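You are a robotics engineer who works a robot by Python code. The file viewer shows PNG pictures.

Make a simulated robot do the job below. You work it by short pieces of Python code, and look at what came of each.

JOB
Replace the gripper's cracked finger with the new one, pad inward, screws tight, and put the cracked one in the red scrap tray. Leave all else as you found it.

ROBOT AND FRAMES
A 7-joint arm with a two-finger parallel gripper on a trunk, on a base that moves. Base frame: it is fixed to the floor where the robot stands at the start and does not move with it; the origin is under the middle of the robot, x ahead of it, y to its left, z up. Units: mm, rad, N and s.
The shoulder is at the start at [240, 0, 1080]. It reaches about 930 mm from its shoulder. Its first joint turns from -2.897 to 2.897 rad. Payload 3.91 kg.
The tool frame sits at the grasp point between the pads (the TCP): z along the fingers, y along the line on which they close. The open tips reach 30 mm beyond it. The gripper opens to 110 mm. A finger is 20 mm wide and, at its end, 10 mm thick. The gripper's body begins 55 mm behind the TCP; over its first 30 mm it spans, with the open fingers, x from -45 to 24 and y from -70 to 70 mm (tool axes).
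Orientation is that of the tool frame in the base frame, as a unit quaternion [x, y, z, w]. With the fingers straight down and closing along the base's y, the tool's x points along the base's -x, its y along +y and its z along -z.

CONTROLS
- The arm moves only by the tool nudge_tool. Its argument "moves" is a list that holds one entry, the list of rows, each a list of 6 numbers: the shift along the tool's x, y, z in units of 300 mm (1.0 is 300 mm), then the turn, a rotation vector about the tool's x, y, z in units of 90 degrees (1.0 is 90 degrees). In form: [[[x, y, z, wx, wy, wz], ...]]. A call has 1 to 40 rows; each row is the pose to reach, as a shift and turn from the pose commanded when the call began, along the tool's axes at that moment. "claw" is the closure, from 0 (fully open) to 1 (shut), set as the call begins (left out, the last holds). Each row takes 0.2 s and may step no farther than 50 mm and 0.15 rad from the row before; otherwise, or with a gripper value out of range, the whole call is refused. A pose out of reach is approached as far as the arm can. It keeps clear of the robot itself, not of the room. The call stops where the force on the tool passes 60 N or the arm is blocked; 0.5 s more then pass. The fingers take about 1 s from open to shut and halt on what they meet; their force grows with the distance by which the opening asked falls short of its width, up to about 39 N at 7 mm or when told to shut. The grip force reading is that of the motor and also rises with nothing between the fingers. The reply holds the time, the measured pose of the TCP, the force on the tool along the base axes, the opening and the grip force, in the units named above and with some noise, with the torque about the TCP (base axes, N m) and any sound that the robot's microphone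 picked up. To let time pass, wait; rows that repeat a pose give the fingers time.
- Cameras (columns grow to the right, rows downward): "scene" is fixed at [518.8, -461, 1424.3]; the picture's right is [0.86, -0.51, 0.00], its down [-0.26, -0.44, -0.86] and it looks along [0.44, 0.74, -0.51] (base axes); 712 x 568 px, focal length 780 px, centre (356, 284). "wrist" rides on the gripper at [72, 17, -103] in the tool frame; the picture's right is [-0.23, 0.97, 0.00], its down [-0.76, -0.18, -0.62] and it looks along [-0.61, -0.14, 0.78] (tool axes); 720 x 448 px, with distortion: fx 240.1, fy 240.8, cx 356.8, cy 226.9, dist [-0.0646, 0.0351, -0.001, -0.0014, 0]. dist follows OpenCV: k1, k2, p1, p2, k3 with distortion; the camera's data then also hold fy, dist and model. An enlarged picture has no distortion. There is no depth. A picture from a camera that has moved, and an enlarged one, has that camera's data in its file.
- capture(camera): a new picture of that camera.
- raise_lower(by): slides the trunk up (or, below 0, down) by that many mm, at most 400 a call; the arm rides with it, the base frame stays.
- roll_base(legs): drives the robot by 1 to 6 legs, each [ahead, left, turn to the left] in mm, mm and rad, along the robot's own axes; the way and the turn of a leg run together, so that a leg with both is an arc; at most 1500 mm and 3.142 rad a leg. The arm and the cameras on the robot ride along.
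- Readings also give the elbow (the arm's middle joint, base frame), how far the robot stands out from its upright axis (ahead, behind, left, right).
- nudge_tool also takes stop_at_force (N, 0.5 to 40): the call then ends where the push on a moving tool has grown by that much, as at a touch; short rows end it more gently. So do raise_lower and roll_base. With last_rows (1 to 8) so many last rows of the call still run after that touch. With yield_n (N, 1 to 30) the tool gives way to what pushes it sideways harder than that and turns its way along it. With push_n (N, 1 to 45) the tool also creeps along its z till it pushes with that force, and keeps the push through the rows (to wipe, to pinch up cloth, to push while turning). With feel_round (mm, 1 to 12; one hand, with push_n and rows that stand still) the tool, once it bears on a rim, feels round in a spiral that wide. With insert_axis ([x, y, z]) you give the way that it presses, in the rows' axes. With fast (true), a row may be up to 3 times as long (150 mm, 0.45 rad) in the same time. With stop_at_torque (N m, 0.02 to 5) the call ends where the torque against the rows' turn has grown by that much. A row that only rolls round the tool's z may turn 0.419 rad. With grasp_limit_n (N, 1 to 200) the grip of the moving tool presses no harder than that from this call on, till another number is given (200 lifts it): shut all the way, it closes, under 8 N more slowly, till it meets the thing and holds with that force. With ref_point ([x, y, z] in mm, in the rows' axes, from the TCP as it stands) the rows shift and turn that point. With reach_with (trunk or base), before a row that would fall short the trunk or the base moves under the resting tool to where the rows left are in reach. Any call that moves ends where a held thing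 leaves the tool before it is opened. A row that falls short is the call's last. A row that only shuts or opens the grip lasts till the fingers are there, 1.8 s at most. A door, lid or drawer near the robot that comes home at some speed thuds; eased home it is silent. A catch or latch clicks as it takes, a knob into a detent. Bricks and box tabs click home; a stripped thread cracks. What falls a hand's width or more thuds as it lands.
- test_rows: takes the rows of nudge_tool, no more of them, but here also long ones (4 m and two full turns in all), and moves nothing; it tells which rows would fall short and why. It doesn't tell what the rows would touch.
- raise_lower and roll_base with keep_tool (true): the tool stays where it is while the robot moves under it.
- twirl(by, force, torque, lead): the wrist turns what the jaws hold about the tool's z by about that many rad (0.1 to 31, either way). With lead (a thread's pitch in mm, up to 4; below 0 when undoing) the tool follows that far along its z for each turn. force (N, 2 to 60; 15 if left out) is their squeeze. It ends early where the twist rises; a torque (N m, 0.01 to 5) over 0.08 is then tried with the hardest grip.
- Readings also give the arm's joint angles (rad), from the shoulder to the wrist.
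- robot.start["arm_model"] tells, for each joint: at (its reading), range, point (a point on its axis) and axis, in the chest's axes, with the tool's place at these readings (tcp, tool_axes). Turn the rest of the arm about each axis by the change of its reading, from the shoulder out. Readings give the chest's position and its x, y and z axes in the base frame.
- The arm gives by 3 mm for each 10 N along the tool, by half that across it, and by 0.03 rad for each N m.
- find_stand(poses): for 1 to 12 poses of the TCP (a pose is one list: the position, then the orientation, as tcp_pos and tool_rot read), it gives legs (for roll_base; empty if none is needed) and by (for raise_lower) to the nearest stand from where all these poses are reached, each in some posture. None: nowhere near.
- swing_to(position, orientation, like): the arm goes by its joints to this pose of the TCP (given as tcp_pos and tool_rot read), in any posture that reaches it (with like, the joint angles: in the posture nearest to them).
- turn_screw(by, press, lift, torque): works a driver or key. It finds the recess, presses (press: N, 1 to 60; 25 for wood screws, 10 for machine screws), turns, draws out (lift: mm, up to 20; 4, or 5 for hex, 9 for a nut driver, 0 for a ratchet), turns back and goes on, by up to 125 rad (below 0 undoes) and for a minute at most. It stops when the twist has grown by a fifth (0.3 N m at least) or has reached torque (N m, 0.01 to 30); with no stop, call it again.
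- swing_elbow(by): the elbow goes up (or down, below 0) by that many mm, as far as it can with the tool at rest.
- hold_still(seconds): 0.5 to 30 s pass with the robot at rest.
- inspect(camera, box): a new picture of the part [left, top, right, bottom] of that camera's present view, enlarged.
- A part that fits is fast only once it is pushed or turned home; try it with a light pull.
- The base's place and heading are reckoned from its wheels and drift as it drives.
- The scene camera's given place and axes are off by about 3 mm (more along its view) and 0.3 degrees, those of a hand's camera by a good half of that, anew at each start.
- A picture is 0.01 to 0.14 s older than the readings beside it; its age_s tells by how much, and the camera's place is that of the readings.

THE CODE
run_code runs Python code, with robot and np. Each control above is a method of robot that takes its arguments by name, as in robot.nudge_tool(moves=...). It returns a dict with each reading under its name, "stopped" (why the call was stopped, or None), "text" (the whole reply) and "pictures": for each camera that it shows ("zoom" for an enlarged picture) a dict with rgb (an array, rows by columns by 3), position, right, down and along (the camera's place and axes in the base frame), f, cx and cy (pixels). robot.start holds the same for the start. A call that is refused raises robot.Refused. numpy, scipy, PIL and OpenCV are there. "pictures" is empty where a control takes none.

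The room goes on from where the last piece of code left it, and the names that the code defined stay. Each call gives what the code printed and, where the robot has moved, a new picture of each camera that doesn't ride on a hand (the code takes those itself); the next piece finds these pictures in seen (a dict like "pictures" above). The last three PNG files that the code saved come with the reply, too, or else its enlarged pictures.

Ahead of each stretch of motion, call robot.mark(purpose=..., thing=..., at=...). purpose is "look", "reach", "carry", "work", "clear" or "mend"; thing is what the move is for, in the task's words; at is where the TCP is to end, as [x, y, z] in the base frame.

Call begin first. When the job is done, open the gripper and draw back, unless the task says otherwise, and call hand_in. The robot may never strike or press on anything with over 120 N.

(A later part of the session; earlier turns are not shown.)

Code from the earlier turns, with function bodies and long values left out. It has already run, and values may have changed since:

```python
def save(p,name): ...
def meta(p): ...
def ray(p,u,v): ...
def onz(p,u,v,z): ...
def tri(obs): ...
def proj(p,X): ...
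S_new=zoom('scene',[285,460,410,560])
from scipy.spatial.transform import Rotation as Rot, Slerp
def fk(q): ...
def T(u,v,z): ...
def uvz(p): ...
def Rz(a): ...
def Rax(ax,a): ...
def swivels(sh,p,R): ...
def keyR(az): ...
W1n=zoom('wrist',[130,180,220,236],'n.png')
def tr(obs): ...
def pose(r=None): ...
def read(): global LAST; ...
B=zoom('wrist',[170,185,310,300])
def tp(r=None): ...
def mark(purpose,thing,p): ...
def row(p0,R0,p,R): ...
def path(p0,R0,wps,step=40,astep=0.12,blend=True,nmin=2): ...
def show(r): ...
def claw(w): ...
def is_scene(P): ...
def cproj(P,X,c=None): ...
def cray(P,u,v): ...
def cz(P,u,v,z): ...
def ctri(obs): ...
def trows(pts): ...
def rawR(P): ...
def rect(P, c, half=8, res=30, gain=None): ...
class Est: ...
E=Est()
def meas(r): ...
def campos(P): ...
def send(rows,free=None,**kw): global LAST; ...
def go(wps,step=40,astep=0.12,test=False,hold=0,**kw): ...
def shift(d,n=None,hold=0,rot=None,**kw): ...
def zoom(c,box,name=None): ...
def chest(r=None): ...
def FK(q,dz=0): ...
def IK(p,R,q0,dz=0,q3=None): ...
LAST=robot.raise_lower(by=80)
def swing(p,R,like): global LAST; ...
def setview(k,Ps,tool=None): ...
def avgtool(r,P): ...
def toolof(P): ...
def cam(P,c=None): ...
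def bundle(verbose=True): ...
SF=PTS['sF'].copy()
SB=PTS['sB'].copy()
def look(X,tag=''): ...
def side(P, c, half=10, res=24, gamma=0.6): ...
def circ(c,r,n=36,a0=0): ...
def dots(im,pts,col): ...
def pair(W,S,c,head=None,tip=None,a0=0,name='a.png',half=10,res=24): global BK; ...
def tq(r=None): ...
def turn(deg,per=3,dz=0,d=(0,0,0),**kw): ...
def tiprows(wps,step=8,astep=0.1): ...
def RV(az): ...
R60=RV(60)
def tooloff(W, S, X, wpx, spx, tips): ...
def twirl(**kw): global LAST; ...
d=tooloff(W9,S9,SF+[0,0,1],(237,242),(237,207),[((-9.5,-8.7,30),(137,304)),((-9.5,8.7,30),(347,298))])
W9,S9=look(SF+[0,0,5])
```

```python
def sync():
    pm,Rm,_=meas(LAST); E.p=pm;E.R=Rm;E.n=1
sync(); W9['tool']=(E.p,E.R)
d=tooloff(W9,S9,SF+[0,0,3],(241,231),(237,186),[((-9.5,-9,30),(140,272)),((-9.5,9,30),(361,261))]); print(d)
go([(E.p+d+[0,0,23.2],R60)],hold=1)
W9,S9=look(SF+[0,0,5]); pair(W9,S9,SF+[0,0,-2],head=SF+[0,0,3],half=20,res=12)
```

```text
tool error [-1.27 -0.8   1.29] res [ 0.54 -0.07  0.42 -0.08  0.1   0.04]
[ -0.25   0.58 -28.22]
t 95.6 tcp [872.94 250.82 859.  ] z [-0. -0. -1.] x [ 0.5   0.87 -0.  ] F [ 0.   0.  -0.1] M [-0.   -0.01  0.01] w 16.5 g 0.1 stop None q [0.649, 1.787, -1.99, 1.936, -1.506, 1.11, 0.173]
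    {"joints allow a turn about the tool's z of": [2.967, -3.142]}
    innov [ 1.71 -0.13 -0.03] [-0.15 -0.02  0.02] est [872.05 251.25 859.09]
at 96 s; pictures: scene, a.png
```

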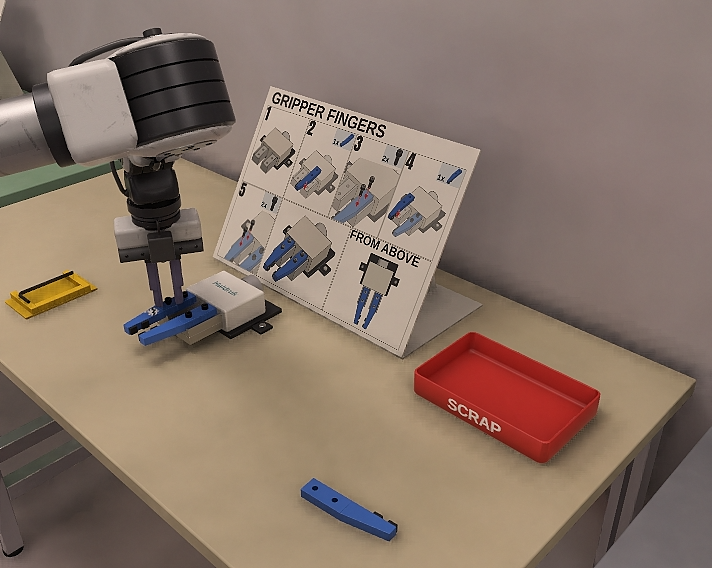

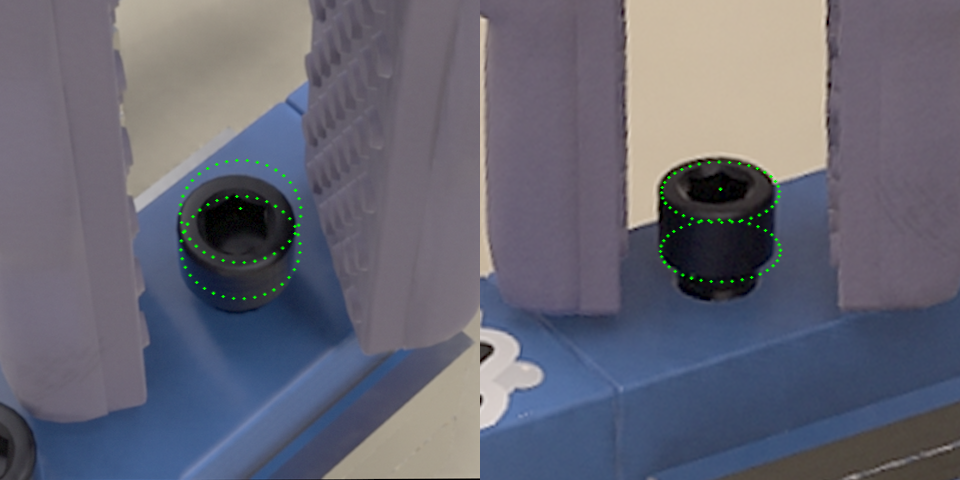

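```python
d=tooloff(W9,S9,SF+[0,0,3],(236,226),(237,186),[((-9.5,-9,30),(138,314)),((-9.5,9,30),(359,308))]); print(d)
shift([d[0]*.9,d[1]*.9,0],n=1)
twirl(by=-31,lead=-1.0,force=20); sync()
W9,S9=look(SF+[0,0,8]); pair(W9,S9,SF+[0,0,3],head=SF+[0,0,8],half=20,res=12)
```

```text
tool error [-1.   -0.41  1.21] res [ 0.12 -0.02  0.2  -0.17 -0.08  0.17]
[ -1.12  -0.32 -23.1 ]
t 96.0 tcp [871.24 251.42 859.5 ] z [-0. -0. -1.] x [ 0.5   0.87 -0.  ] F [ 0.66 -0.61  0.  ] M [-0.01 -0.01  0.02] w 16.5 g 0.0 stop None q [0.649, 1.789, -1.99, 1.941, -1.508, 1.108, 0.176]
    {"joints allow a turn about the tool's z of": [2.967, -3.142]}
    innov [0.22 0.41 0.26] [-0.08  0.01  0.09] est [871.12 251.1  859.18]
t 109.1 tcp [871.17 249.77 865.2 ] z [ 0. -0. -1.] x [-0.76 -0.65  0.  ] F [-0.37 -0.2  -0.5 ] M [ 0.   -0.03  0.02] w 8.7 g 26.9 stop it has come off its thread and is still held q [0.674, 1.758, -1.948, 1.944, -1.529, 1.155, -2.627]
    {'fingers rolled': -5.934, 'strokes': 3}
t: 109.1 | []
   moved [-0.19 -1.34  5.75] [ -0.2    0.32 160.47]
at 109 s; pictures: scene, a.png
```

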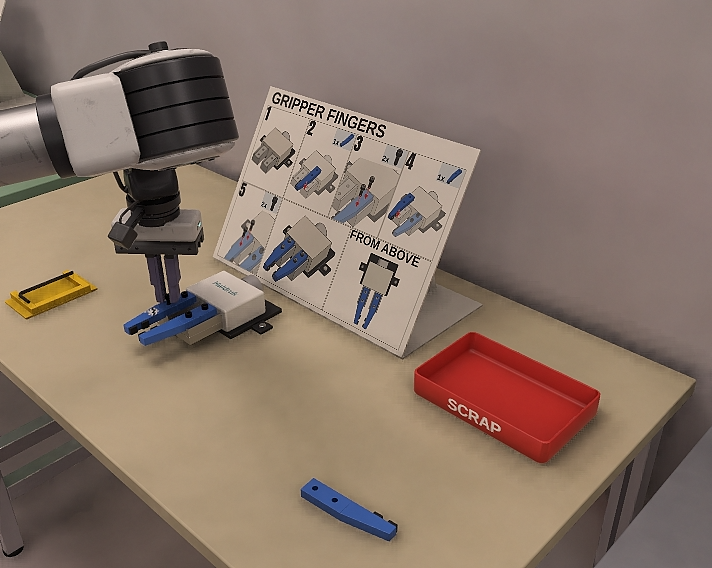

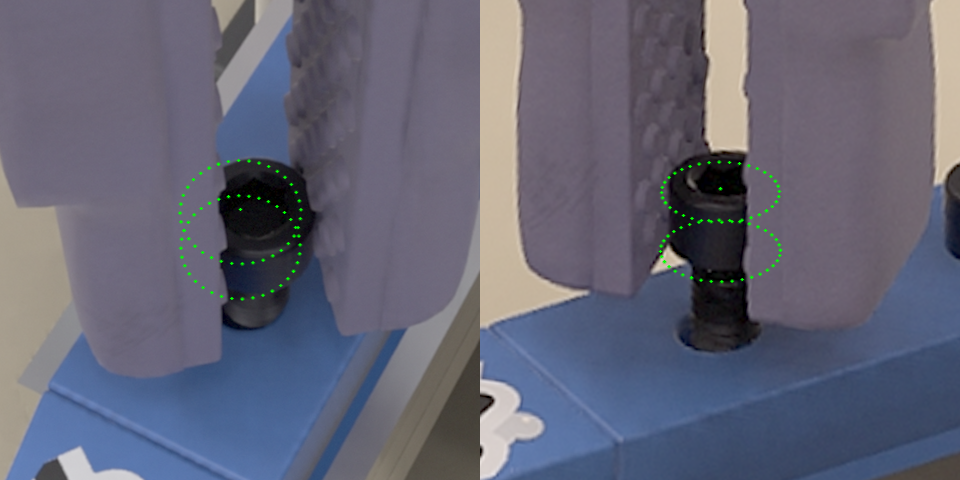

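```python
Sn=zoom('scene',[285,460,410,560],'a.png'); save(W1n,'b.png')
print(cz(S_new,172,160,792.5),cz(S_new,283,227,792.5), ctri([(S_new,172,160),(B,154,64)]),ctri([(S_new,283,227),(B,108,79)]))
```

```text
[ 786.16 -132.66  792.5 ] [ 788.47 -160.45  792.5 ] (array([ 787.21, -132.07,  791.85]), array([0.52, 0.52])) (array([ 789.52, -159.86,  791.79]), array([0.48, 0.48]))
at 109 s; pictures: a.png, b.png
```

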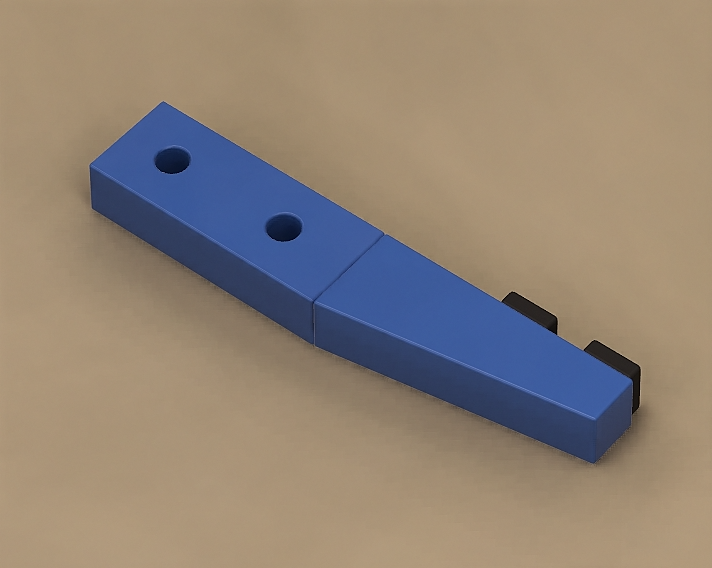

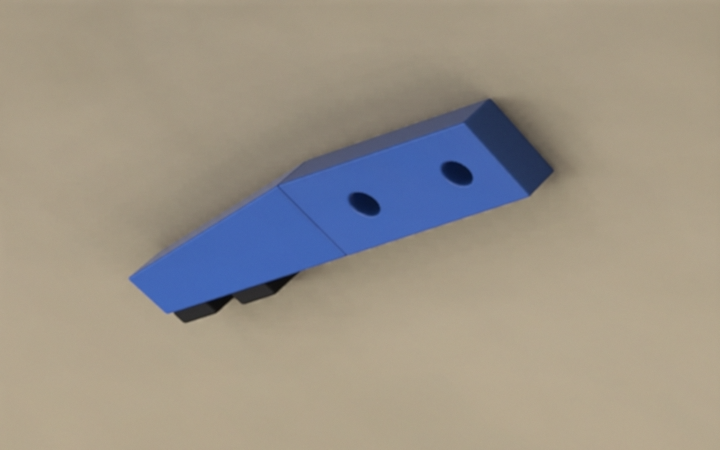

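```python
NB=np.array([786.5,-132.4,792.3]); NF=np.array([788.8,-160.2,792.3]); R46=RV(46)
pN=NF+[0.8,0.4,45.5+5]
wps=[(E.p+[0,0,30],E.R),(np.array([830,40,895]),RV(133)),(pN+[0,0,20],R46),(pN,R46)]
mark('carry','front screw',pN-[0,0,17])
rows=[row(E.p,E.R,E.p+[0,0,z],E.R) for z in (3,9)]+[row(E.p,E.R,p,R) for p,R in path(E.p+[0,0,9],E.R,wps,40,.14)]; rows+=rows[-1:]*2
print(robot.test_rows(moves=[rows])['text'])
send(rows)
W10,S10=look(NF+[0,0,8]); pair(W10,S10,NF+[0,0,8],half=20,res=12); save(S10,'b.png'); save(W10,'c.png')
```

```text
every row is in reach
t 115.1 tcp [ 792.14 -157.04  841.5 ] z [-0.  0. -1.] x [ 0.69  0.72 -0.  ] F [ 0.45 -0.24  0.9 ] M [0.03 0.01 0.04] w 8.7 g 26.5 stop None q [1.487, 1.833, -2.096, 1.85, -1.435, 1.005, -0.559]
    {'mean force': [0.92, -0.03, -0.14], "joints allow a turn about the tool's z of": [3.665, -2.443]}
    innov [ 2.02  2.6  -1.06] [0.05 0.07 0.24] est [ 790.61 -158.5   842.27]
at 115 s; pictures: scene, a.png, b.png, c.png
```

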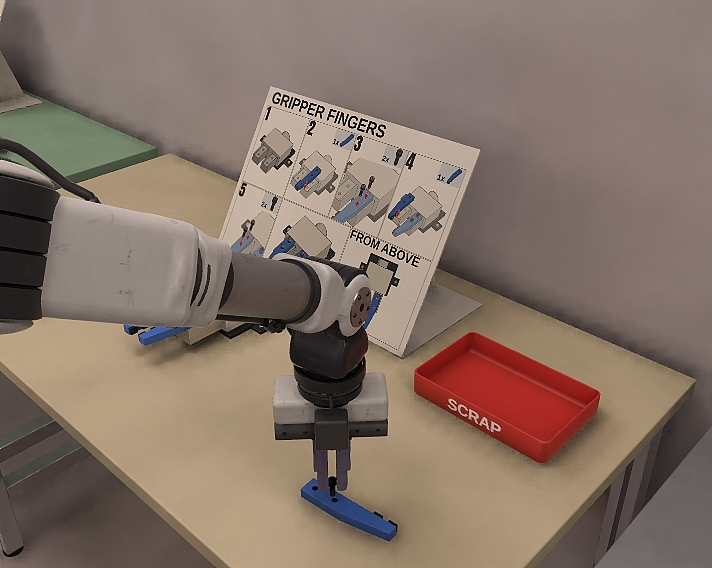

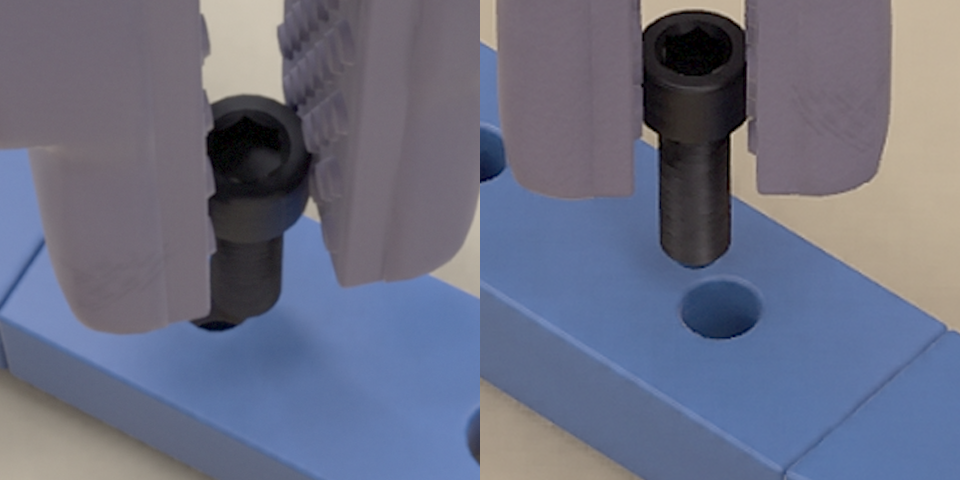

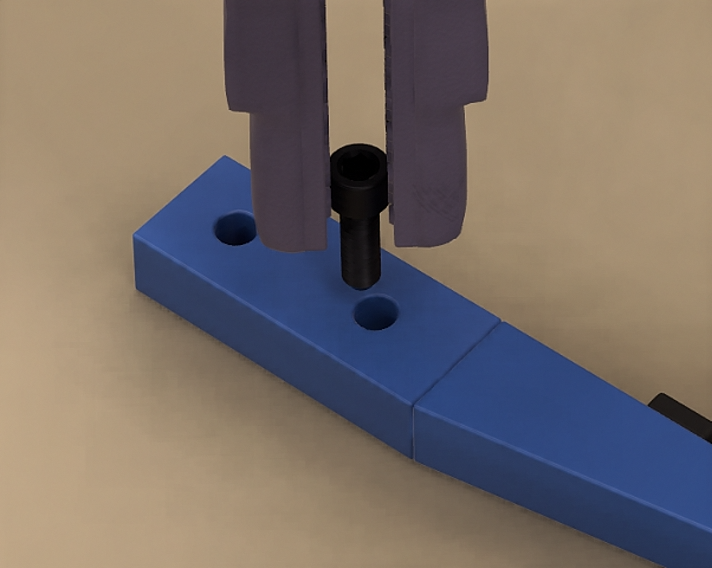

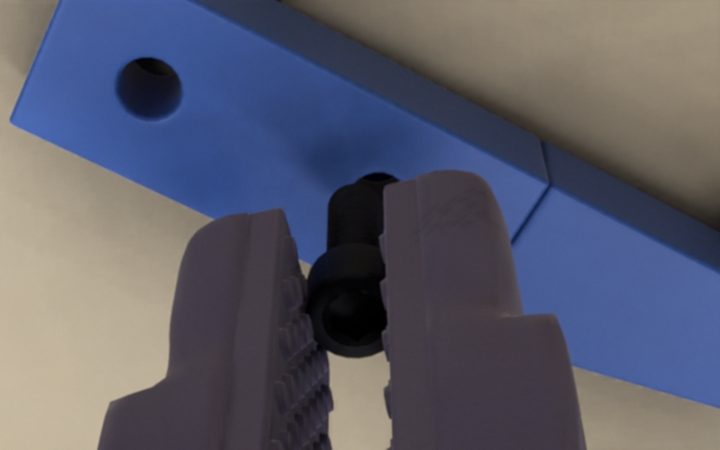

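```python
def st(w,s): return ctri([BK[0](*w),BK[1](*s)])
h=st((215,295),(242,308)); t=st((245,288),(215,239)); hd=st((251,146),(215,45)); print(h,t,hd,h[0]-t[0])
hb=ctri([(W10,149,89),(S10,236,227)]); print(hb, hb[0]-h[0])
```

```text
(array([ 789.88, -160.84,  791.66]), array([1.06, 1.06])) (array([ 790.21, -157.42,  797.2 ]), array([1.14, 1.14])) (array([ 790.1 , -157.27,  820.07]), array([0.92, 0.92])) [-0.32 -3.42 -5.55]
(array([ 787.45, -132.88,  791.72]), array([1.15, 1.15])) [-2.43 27.96  0.06]
at 115 s; pictures: none, as the robot has not moved
```

```python
shift([-0.3,-3.4,-3.3],n=2,hold=2)
W10,S10=look(NF+[0,0,8]); pair(W10,S10,NF+[0,0,5],half=15,res=16)
```

```text
t 115.9 tcp [ 790.31 -161.19  838.1 ] z [-0.  0. -1.] x [ 0.69  0.72 -0.  ] F [ 0.12  0.07 -0.1 ] M [ 0.04 -0.01  0.01] w 8.7 g 26.3 stop None q [1.489, 1.826, -2.101, 1.836, -1.435, 1.004, -0.574]
    {'mean force': [-0.09, -0.62, 0.25], "joints allow a turn about the tool's z of": [3.665, -2.443]}
    innov [-0.54 -0.01 -0.45] [-0.06  0.05  0.11] est [ 790.13 -161.9   838.82]
at 116 s; pictures: scene, a.png
```

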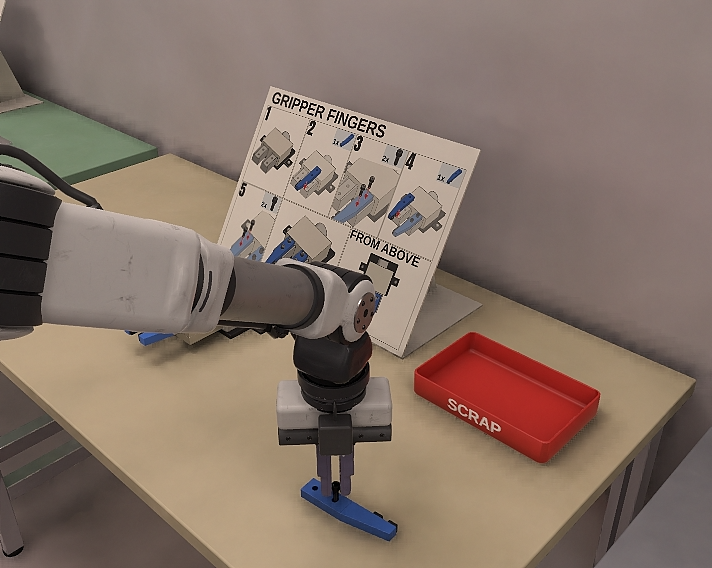

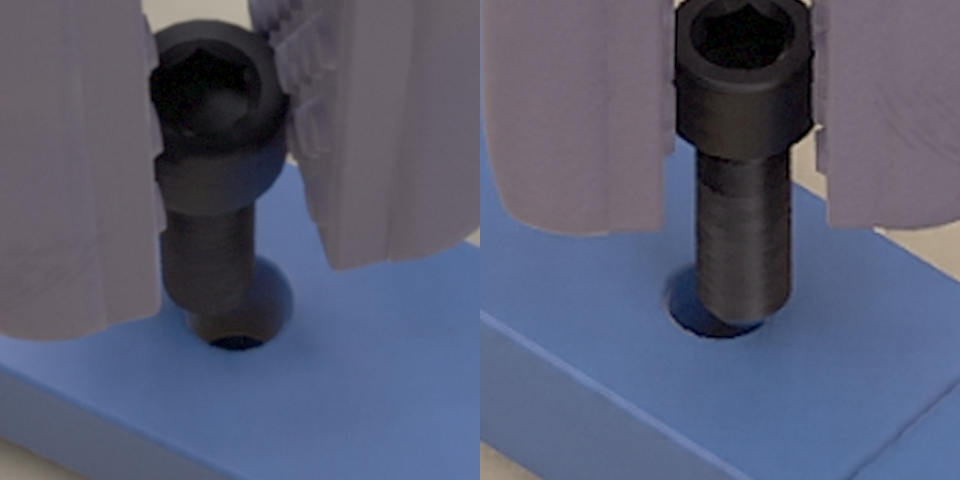

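```python
h=st((239,302),(241,300)); t=st((208,274),(264,286)); d=h[0]-t[0]; print(h,t,d)
shift([d[0],d[1],-0.5],n=1,hold=2)
W10,S10=look(NF+[0,0,8]); pair(W10,S10,NF+[0,0,5],half=15,res=16)
```

```text
(array([ 789.65, -159.61,  790.79]), array([0.12, 0.12])) (array([ 789.95, -161.57,  793.27]), array([0.28, 0.28])) [-0.3   1.96 -2.48]
t 116.6 tcp [ 790.7  -160.57  838.3 ] z [-0. -0. -1.] x [ 0.69  0.72 -0.  ] F [ 0.92 -0.06  0.5 ] M [0.   0.   0.03] w 8.7 g 26.3 stop None q [1.487, 1.826, -2.101, 1.841, -1.438, 1.002, -0.567]
    {'mean force': [0.48, 0.21, 0.34], "joints allow a turn about the tool's z of": [3.665, -2.443]}
    innov [ 1.05 -0.58 -0.16] [-0.07  0.02  0.05] est [ 790.1  -160.09  838.28]
at 117 s; pictures: scene, a.png
```

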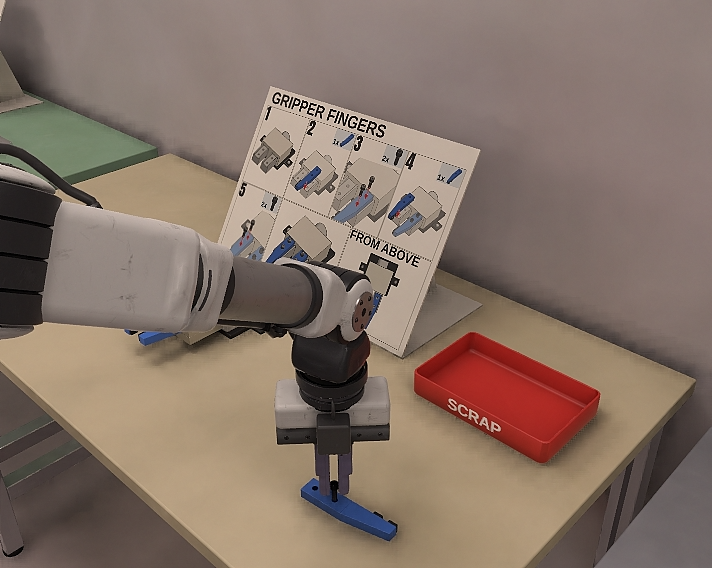

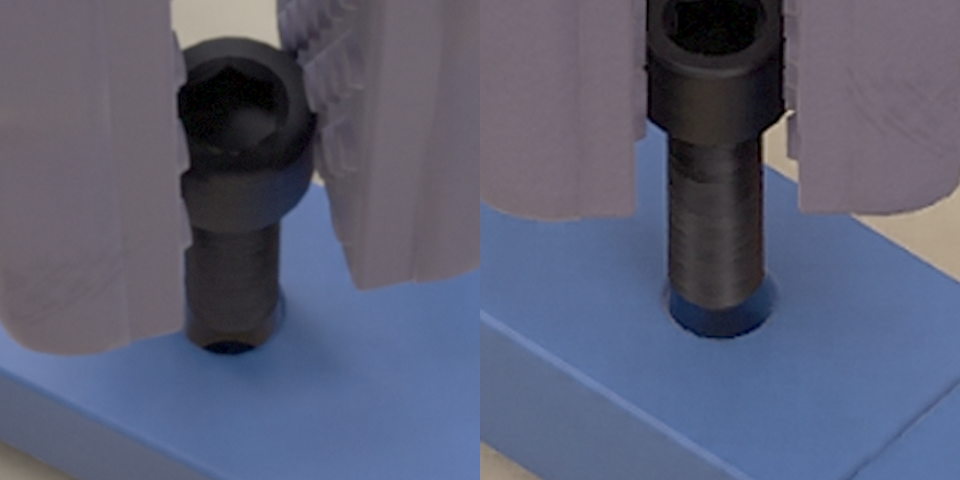

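```python
h=st((232,305),(241,300)); t=st((234,290),(236,271)); d=h[0]-t[0]; print(d)
PN_F=E.p+[d[0]*.7,d[1]*.7,0]
send([row(E.p,E.R,E.p+[d[0]*.7,d[1]*.7,-z],E.R) for z in (0.8,2,3.5,6,9,11.5,13)],stop_at_force=3)
W10,S10=look(NF+[0,0,8]); pair(W10,S10,NF+[0,0,5],half=15,res=16)
```

```text
[ 0.01 -0.28 -2.42]
t 118.2 tcp [ 790.82 -160.51  826.6 ] z [-0. -0. -1.] x [ 0.69  0.72 -0.  ] F [ 0.51 -0.04  0.3 ] M [-0.03  0.01 -0.01] w 8.7 g 26.7 stop None q [1.478, 1.805, -2.121, 1.829, -1.457, 0.988, -0.562]
    {"joints allow a turn about the tool's z of": [3.665, -2.443]}
    innov [-0.03 -0.56  0.77] [-0.04  0.02  0.06] est [ 790.1  -160.39  825.43]
at 118 s; pictures: scene, a.png
```

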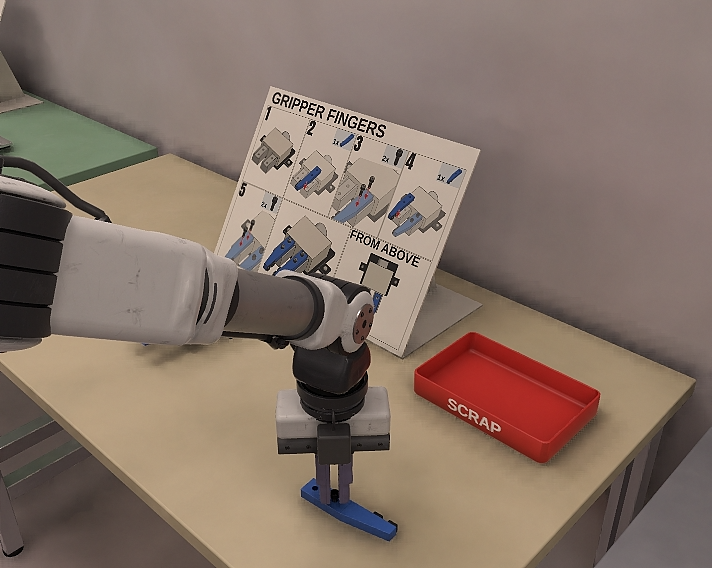

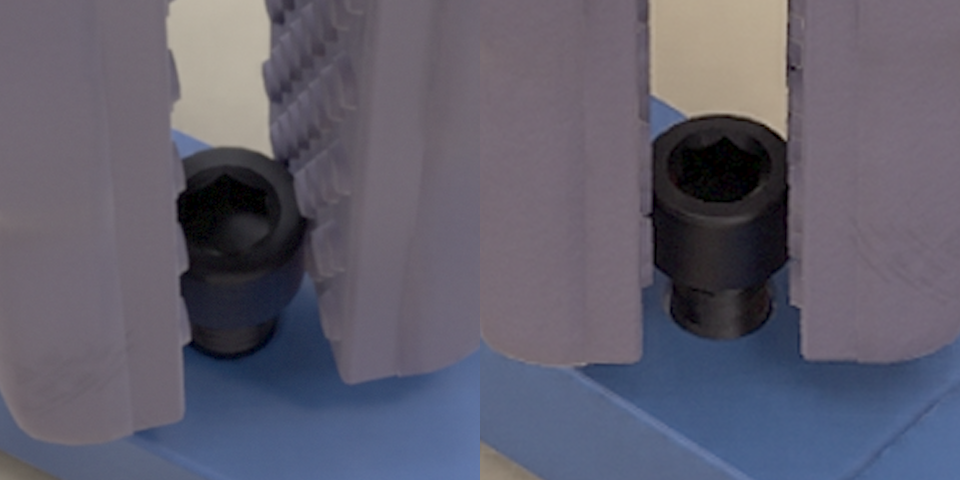

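```python
PN_F2=E.p.copy()
mark('clear','front screw',E.p+[0,0,40])
send(trows([(0,0,0)]),claw=claw(16.5))
pS=SB+[1.0,0.6,30+2.5]
mark('reach','rear screw of the cracked finger',SB+[0,0,25])
go([(E.p+[0,0,45],E.R),(np.array([850,80,895]),RV(54)),(pS+[0,0,22],R60),(pS,R60)],hold=4)
W9,S9=look(SB+[0,0,5]); pair(W9,S9,SB+[0,0,2],head=SB,half=20,res=12); zoom('scene',[285,460,410,560],'b.png');
```

```text
t 119.0 tcp [ 790.63 -160.45  826.5 ] z [-0. -0. -1.] x [ 0.69  0.72 -0.  ] F [-0.22  0.69  0.6 ] M [ 0.05 -0.02  0.01] w 16.6 g 0.2 stop None q [1.478, 1.805, -2.121, 1.829, -1.457, 0.988, -0.562]
    {'mean force': [0.14, -0.09, 0.41], "joints allow a turn about the tool's z of": [3.665, -2.443]}
    innov [-0.24 -0.34  0.56] [-0.03  0.01  0.05] est [ 790.06 -160.45  825.53]
t 122.7 tcp [901.83 251.69 867.5 ] z [ 0.  0. -1.] x [0.5  0.86 0.  ] F [ 0.47  0.18 -0.7 ] M [0.01 0.02 0.02] w 16.6 g 0.0 stop None q [0.621, 1.794, -1.986, 1.841, -1.45, 1.117, 0.098]
    {'mean force': [0.22, -0.08, 0.02], "joints allow a turn about the tool's z of": [3.142, -2.967]}
    innov [2.41 0.24 0.3 ] [-0.03 -0.07 -0.29] est [899.12 250.96 866.87]
at 123 s; pictures: scene, a.png, b.png
```

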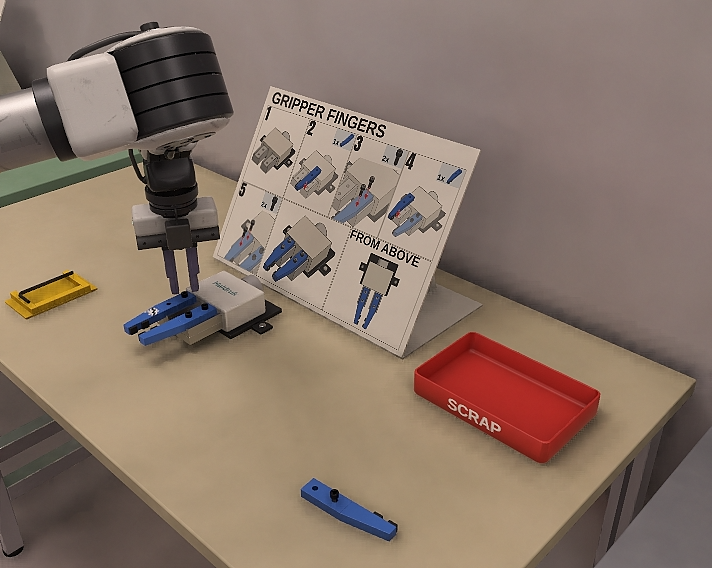

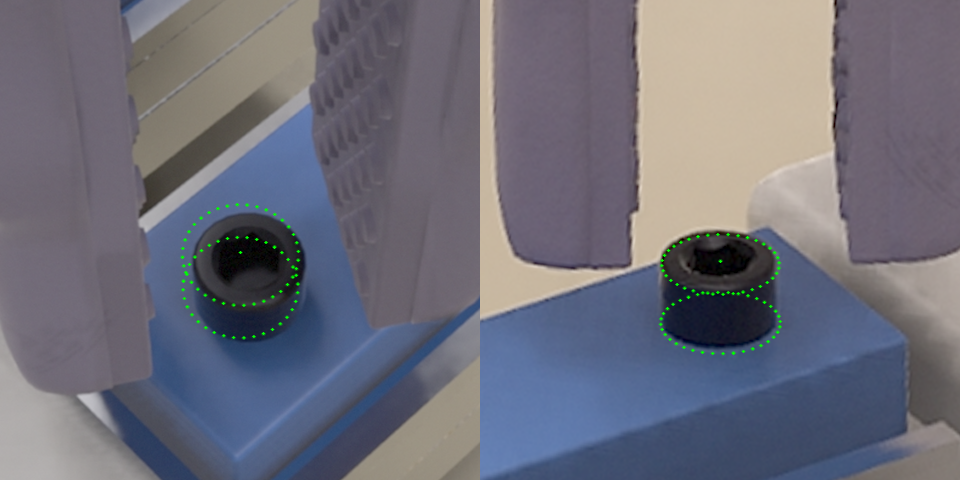

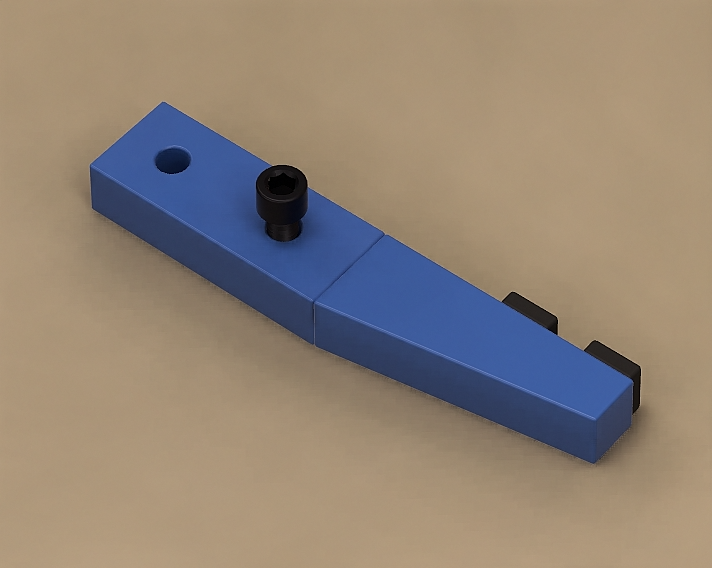

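```python
d=tooloff(W9,S9,SB,(249,261),(238,258),[((-9.5,-9.1,30),(150,266)),((-9.5,9.1,30),(370,261))]); print(d)
dz=d[2]+25.0
send([row(E.p,E.R,E.p+x,E.R) for x in ([d[0]*.8,d[1]*.8,-1.5],[d[0],d[1],-4],[d[0],d[1],dz+1.5],[d[0],d[1],dz],[d[0],d[1],dz])],stop_at_force=4)
W9,S9=look(SB+[0,0,5]); pair(W9,S9,SB+[0,0,-2],head=SB,half=20,res=12)
```

```text
tool error [ 0.56 -0.36  1.8 ] res [ 0.11 -0.02  0.06 -0.01  0.04  0.  ]
[ -1.9   -0.28 -34.34]
t 124.1 tcp [897.85 249.83 860.8 ] z [ 0.  0. -1.] x [0.5  0.86 0.  ] F [-0.34  0.62 -0.3 ] M [-0.01  0.01  0.  ] w 16.6 g 0.0 stop None q [0.62, 1.785, -1.998, 1.847, -1.466, 1.105, 0.11]
    {"joints allow a turn about the tool's z of": [3.142, -2.967]}
    innov [ 0.59 -0.07  2.08] [ 0.01 -0.03 -0.28] est [897.29 250.67 857.79]
at 124 s; pictures: scene, a.png
```

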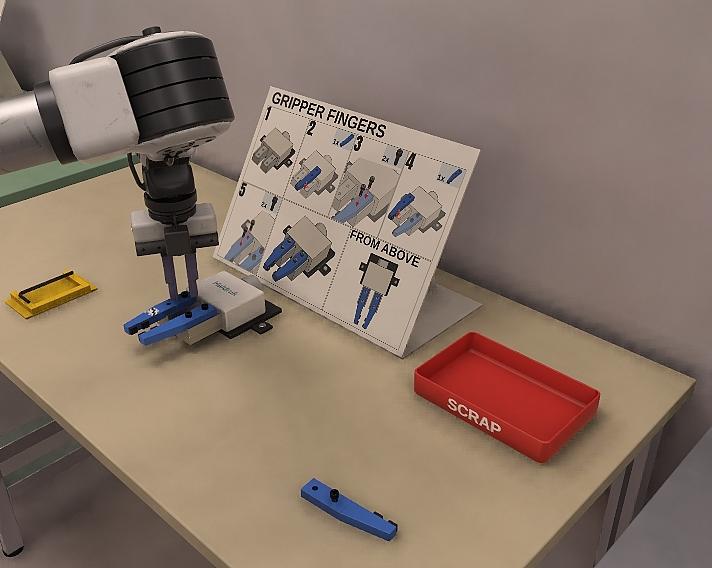

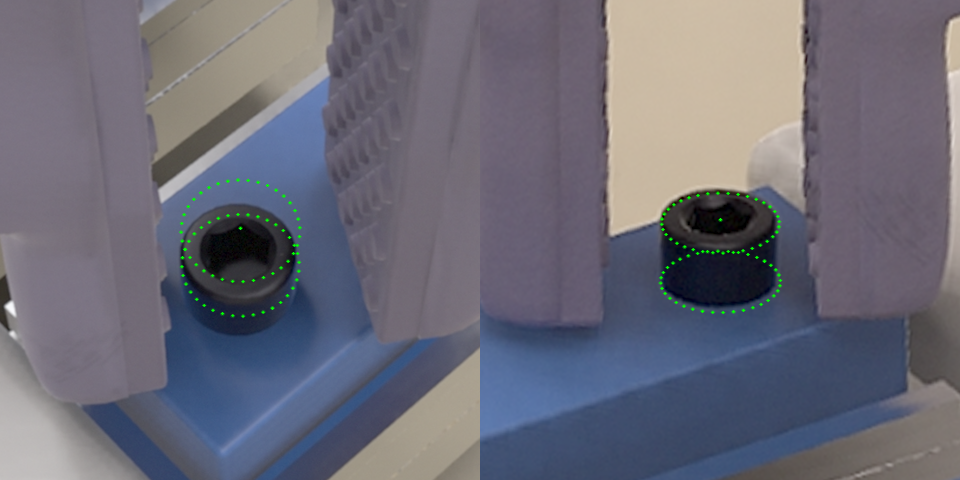

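```python
d=tooloff(W9,S9,SB,(238,253),(238,216),[((-9.5,-9.1,30),(121,324)),((-9.5,9.1,30),(340,317))]); print(d)
mark('work','rear screw of the cracked finger',E.p+[0,0,7])
shift([d[0]*.75,d[1]*.75,(d[2]+25)*.8],n=1)
twirl(by=-31,lead=-0.6,force=20); sync()
W9,S9=look(SB+[0,0,8]); pair(W9,S9,SB+[0,0,3],head=SB+[0,0,8],half=20,res=12)
```

```text
tool error [-0.8  -0.51  2.59] res [ 0.08 -0.01 -0.   -0.08  0.08  0.08]
[  1.29   0.17 -26.06]
t 124.8 tcp [898.91 250.98 857.9 ] z [ 0.  0. -1.] x [0.5  0.86 0.  ] F [0.44 0.08 0.2 ] M [ 0.01 -0.01 -0.04] w 16.6 g 0.1 stop None q [0.618, 1.782, -2.002, 1.843, -1.468, 1.105, 0.106]
    {"joints allow a turn about the tool's z of": [3.142, -2.967]}
    innov [0.39 0.64 0.31] [ 0.02 -0.02 -0.25] est [898.3  250.88 856.98]
t 175.4 tcp [899.27 250.77 865.9 ] z [-0.01  0.01 -1.  ] x [-0.85 -0.52  0.01] F [ 0.09 -0.76  0.5 ] M [ 0.02 -0.02  0.01] w 8.8 g 24.6 stop it has come off its thread and is still held q [0.656, 1.71, -1.918, 1.84, -1.508, 1.199, -2.553]
    {'fingers rolled': -24.609, 'strokes': 9}
t: 175.4 | []
   moved [ 0.44 -0.57  8.64] [  0.95  -0.35 151.71]
at 175 s; pictures: scene, a.png
```

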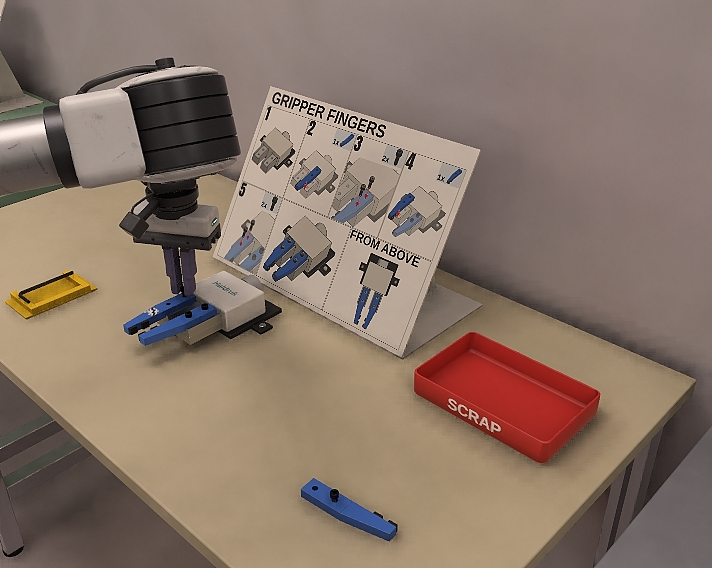

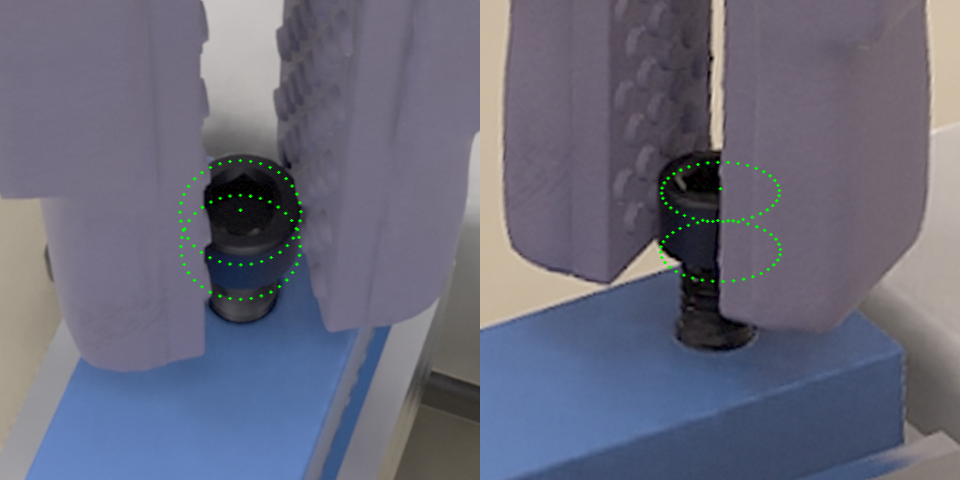

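```python
pN=np.r_[PN_F2[:2]+[-2.4,27.9],838.3+2.5]
wps=[(E.p+[0,0,30],E.R),(np.array([845,55,895]),RV(129)),(pN+[0,0,20],R46),(pN,R46)]
mark('carry','rear screw',pN-[0,0,15])
rows=[row(E.p,E.R,E.p+[0,0,z],E.R) for z in (3,9)]+[row(E.p,E.R,p,R) for p,R in path(E.p+[0,0,9],E.R,wps,40,.14)]; rows+=rows[-1:]*3
send(rows)
W10,S10=look(NB+[0,0,8]); pair(W10,S10,NB+[0,0,5],half=15,res=16)
```

```text
t 181.2 tcp [ 790.05 -130.91  841.1 ] z [ 0.  0. -1.] x [0.69 0.72 0.  ] F [-0.21 -1.08  0.4 ] M [-0.01 -0.01 -0.02] w 8.8 g 25.0 stop None q [1.461, 1.859, -2.117, 1.911, -1.447, 0.972, -0.48]
    {'mean force': [0.28, -0.13, -0.12], "joints allow a turn about the tool's z of": [3.665, -2.443]}
    innov [ 1.43  1.36 -0.57] [ 0.   -0.02  0.09] est [ 788.41 -131.81  840.51]
at 181 s; pictures: scene, a.png
```

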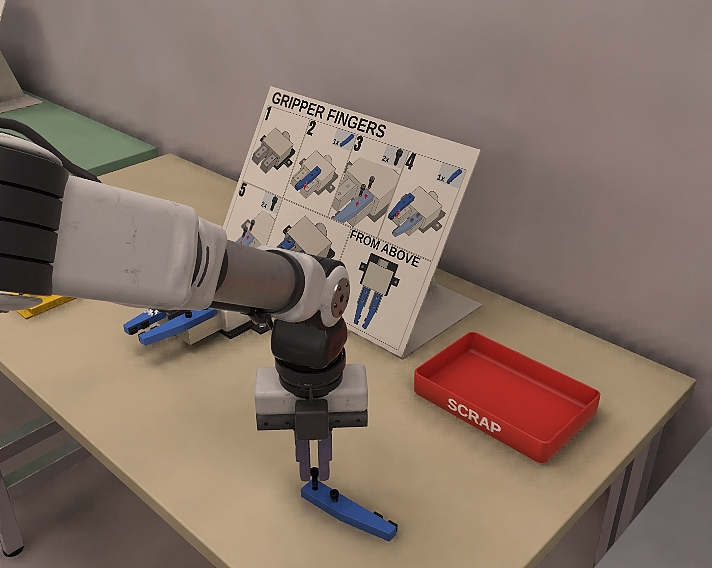

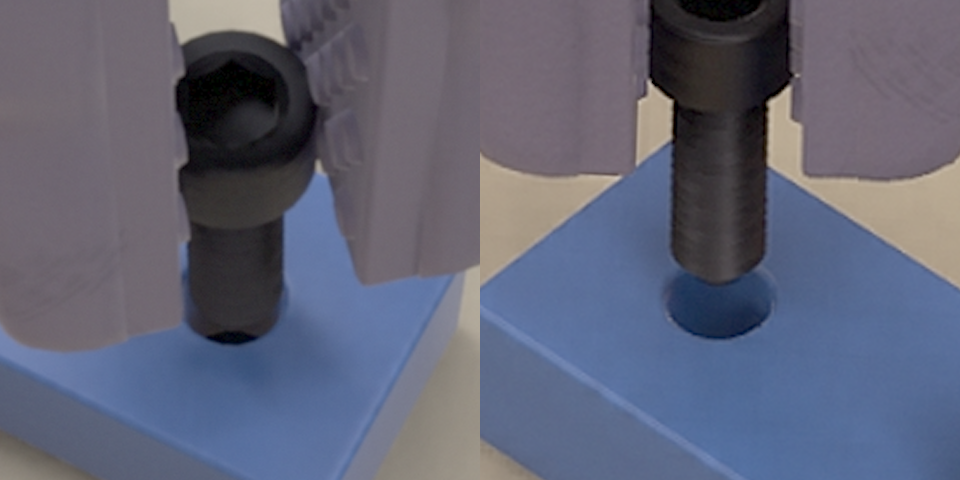

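```python
h=st((235,297),(241,300)); t=st((235,297),(239,245)); d=h[0]-t[0]; print(d)
shift([d[0]*.75,d[1]*.5,d[2]+2.2],n=2,hold=2)
W10,S10=look(NB+[0,0,8]); pair(W10,S10,NB+[0,0,5],half=15,res=16)
```

```text
[-1.2  -1.09 -3.24]
t 182.1 tcp [ 787.47 -132.25  840.  ] z [ 0.  0. -1.] x [0.69 0.72 0.  ] F [ 0.4  -0.43 -0.3 ] M [0.02 0.02 0.  ] w 8.8 g 25.0 stop None q [1.463, 1.857, -2.119, 1.911, -1.449, 0.972, -0.48]
    {'mean force': [-0.23, -0.01, 0.39], "joints allow a turn about the tool's z of": [3.665, -2.443]}
    innov [0.39 0.35 0.06] [0.02 0.01 0.13] est [ 787.64 -132.24  839.5 ]
at 182 s; pictures: scene, a.png
```

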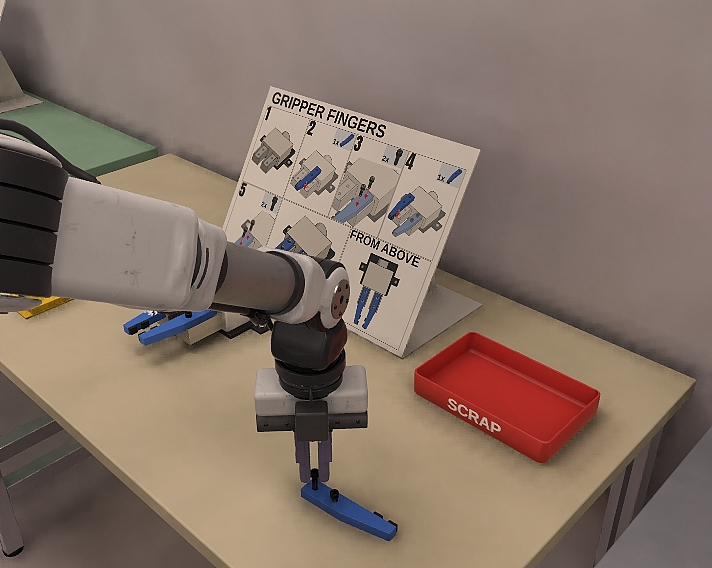

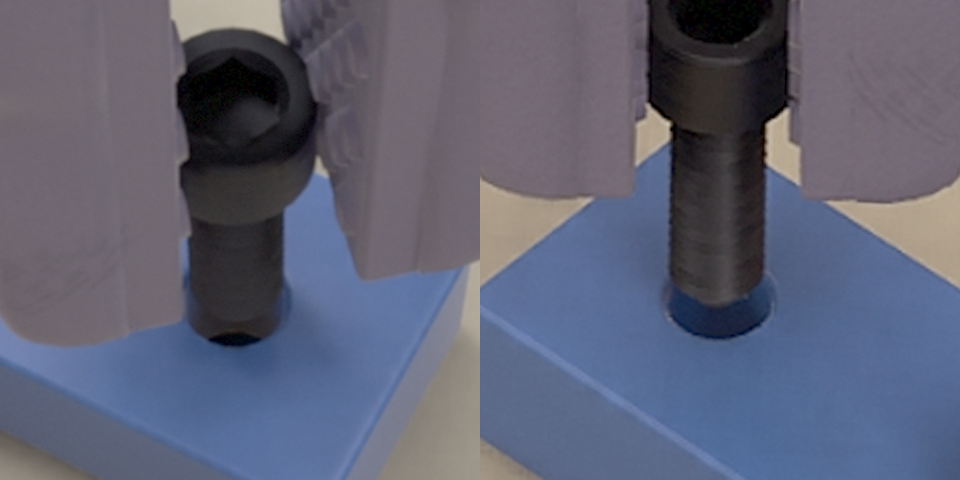

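```python
h=st((237,299),(241,300)); t=st((236,290),(237,265)); d=h[0]-t[0]; print(d)
send([row(E.p,E.R,E.p+[d[0]*.7,d[1]*.7,-z],E.R) for z in (0.8,2,3.5,6,9,11.5,13.2)],stop_at_force=3)
W10,S10=look(NB+[0,0,8]); pair(W10,S10,NB+[0,0,5],half=15,res=16)
```

```text
[-0.39 -0.45 -2.49]
t 183.9 tcp [ 786.9  -132.08  826.3 ] z [ 0.  0. -1.] x [0.69 0.72 0.  ] F [0.12 0.07 1.5 ] M [0.01 0.02 0.02] w 8.8 g 24.9 stop None q [1.456, 1.836, -2.14, 1.901, -1.473, 0.956, -0.475]
    {"joints allow a turn about the tool's z of": [3.665, -2.443]}
    innov [-0.31  0.22 -0.26] [0.   0.   0.03] est [ 787.29 -132.5   826.23]
at 184 s; pictures: scene, a.png
```

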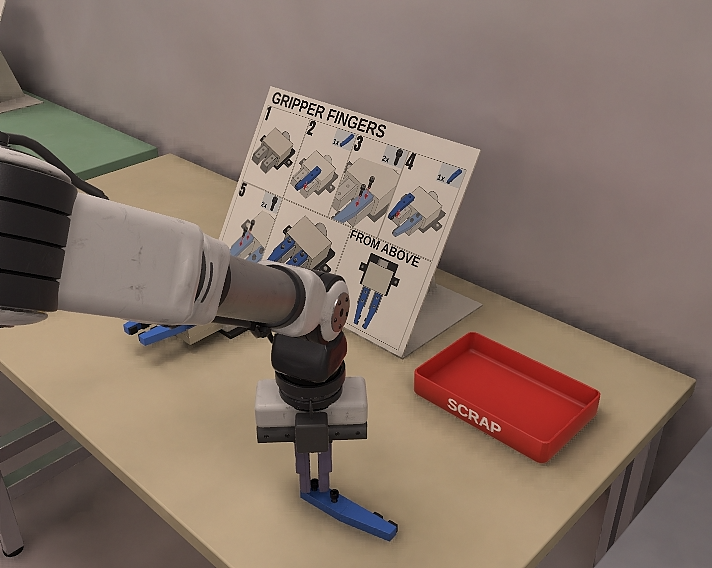

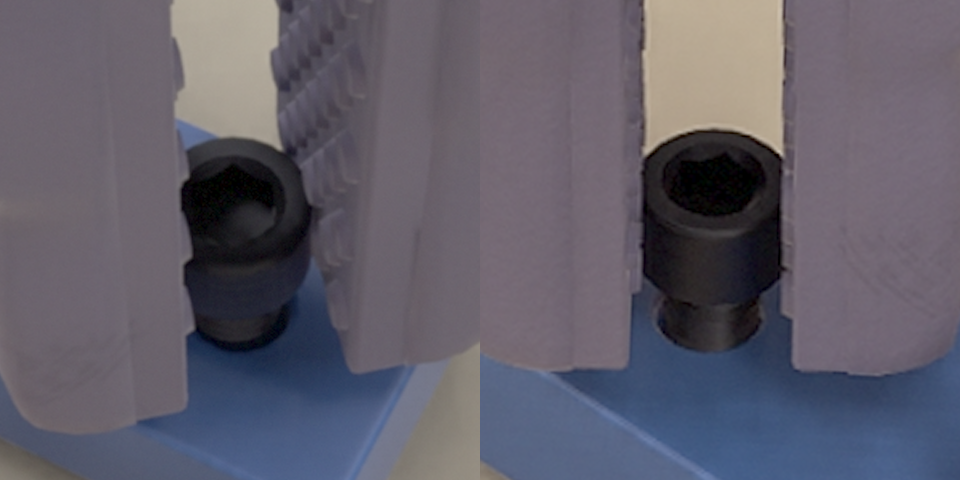

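```python
mark('clear','rear screw',E.p+[0,0,40])
send(trows([(0,0,0)]),claw=claw(31))
R0_=RV(0); CM=(SF+SB)/2-[0,0,6]
pC=CM+[0.5,0.5,30+3]
mark('reach','cracked finger',CM+[0,0,23])
go([(E.p+[0,0,45],E.R),(np.array([840,80,895]),RV(22)),(pC+[0,0,24],R0_),(pC,R0_)],hold=3)
W11=zoom('wrist',[270,120,430,220],'a.png'); S11=zoom('scene',[115,270,235,366],'b.png'); Sn2=zoom('scene',[285,460,410,560],'c.png')
```

```text
t 184.7 tcp [ 786.9  -132.08  826.2 ] z [ 0.  0. -1.] x [0.69 0.72 0.  ] F [-0.8 -0.6  0.6] M [0.02 0.   0.02] w 30.9 g 0.0 stop None q [1.456, 1.836, -2.14, 1.901, -1.473, 0.956, -0.475]
    {'mean force': [-0.07, 0.14, 0.59], "joints allow a turn about the tool's z of": [3.665, -2.443]}
    innov [-0.22  0.2  -0.24] [-0.01  0.    0.05] est [ 787.25 -132.46  826.18]
t 188.2 tcp [884.32 249.49 861.5 ] z [-0. -0. -1.] x [ 1.  0. -0.] F [0.84 1.11 0.7 ] M [-0.04  0.02  0.02] w 30.9 g 0.1 stop None q [0.632, 1.808, -2.007, 1.897, -1.468, 1.087, 1.178]
    {'mean force': [-0.08, 0.33, -0.56], "joints allow a turn about the tool's z of": [1.92, -4.189]}
    innov [ 0.1  -1.7   0.24] [-0.05  0.01  0.08] est [884.37 250.64 861.3 ]
at 188 s; pictures: scene, a.png, b.png, c.png
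```

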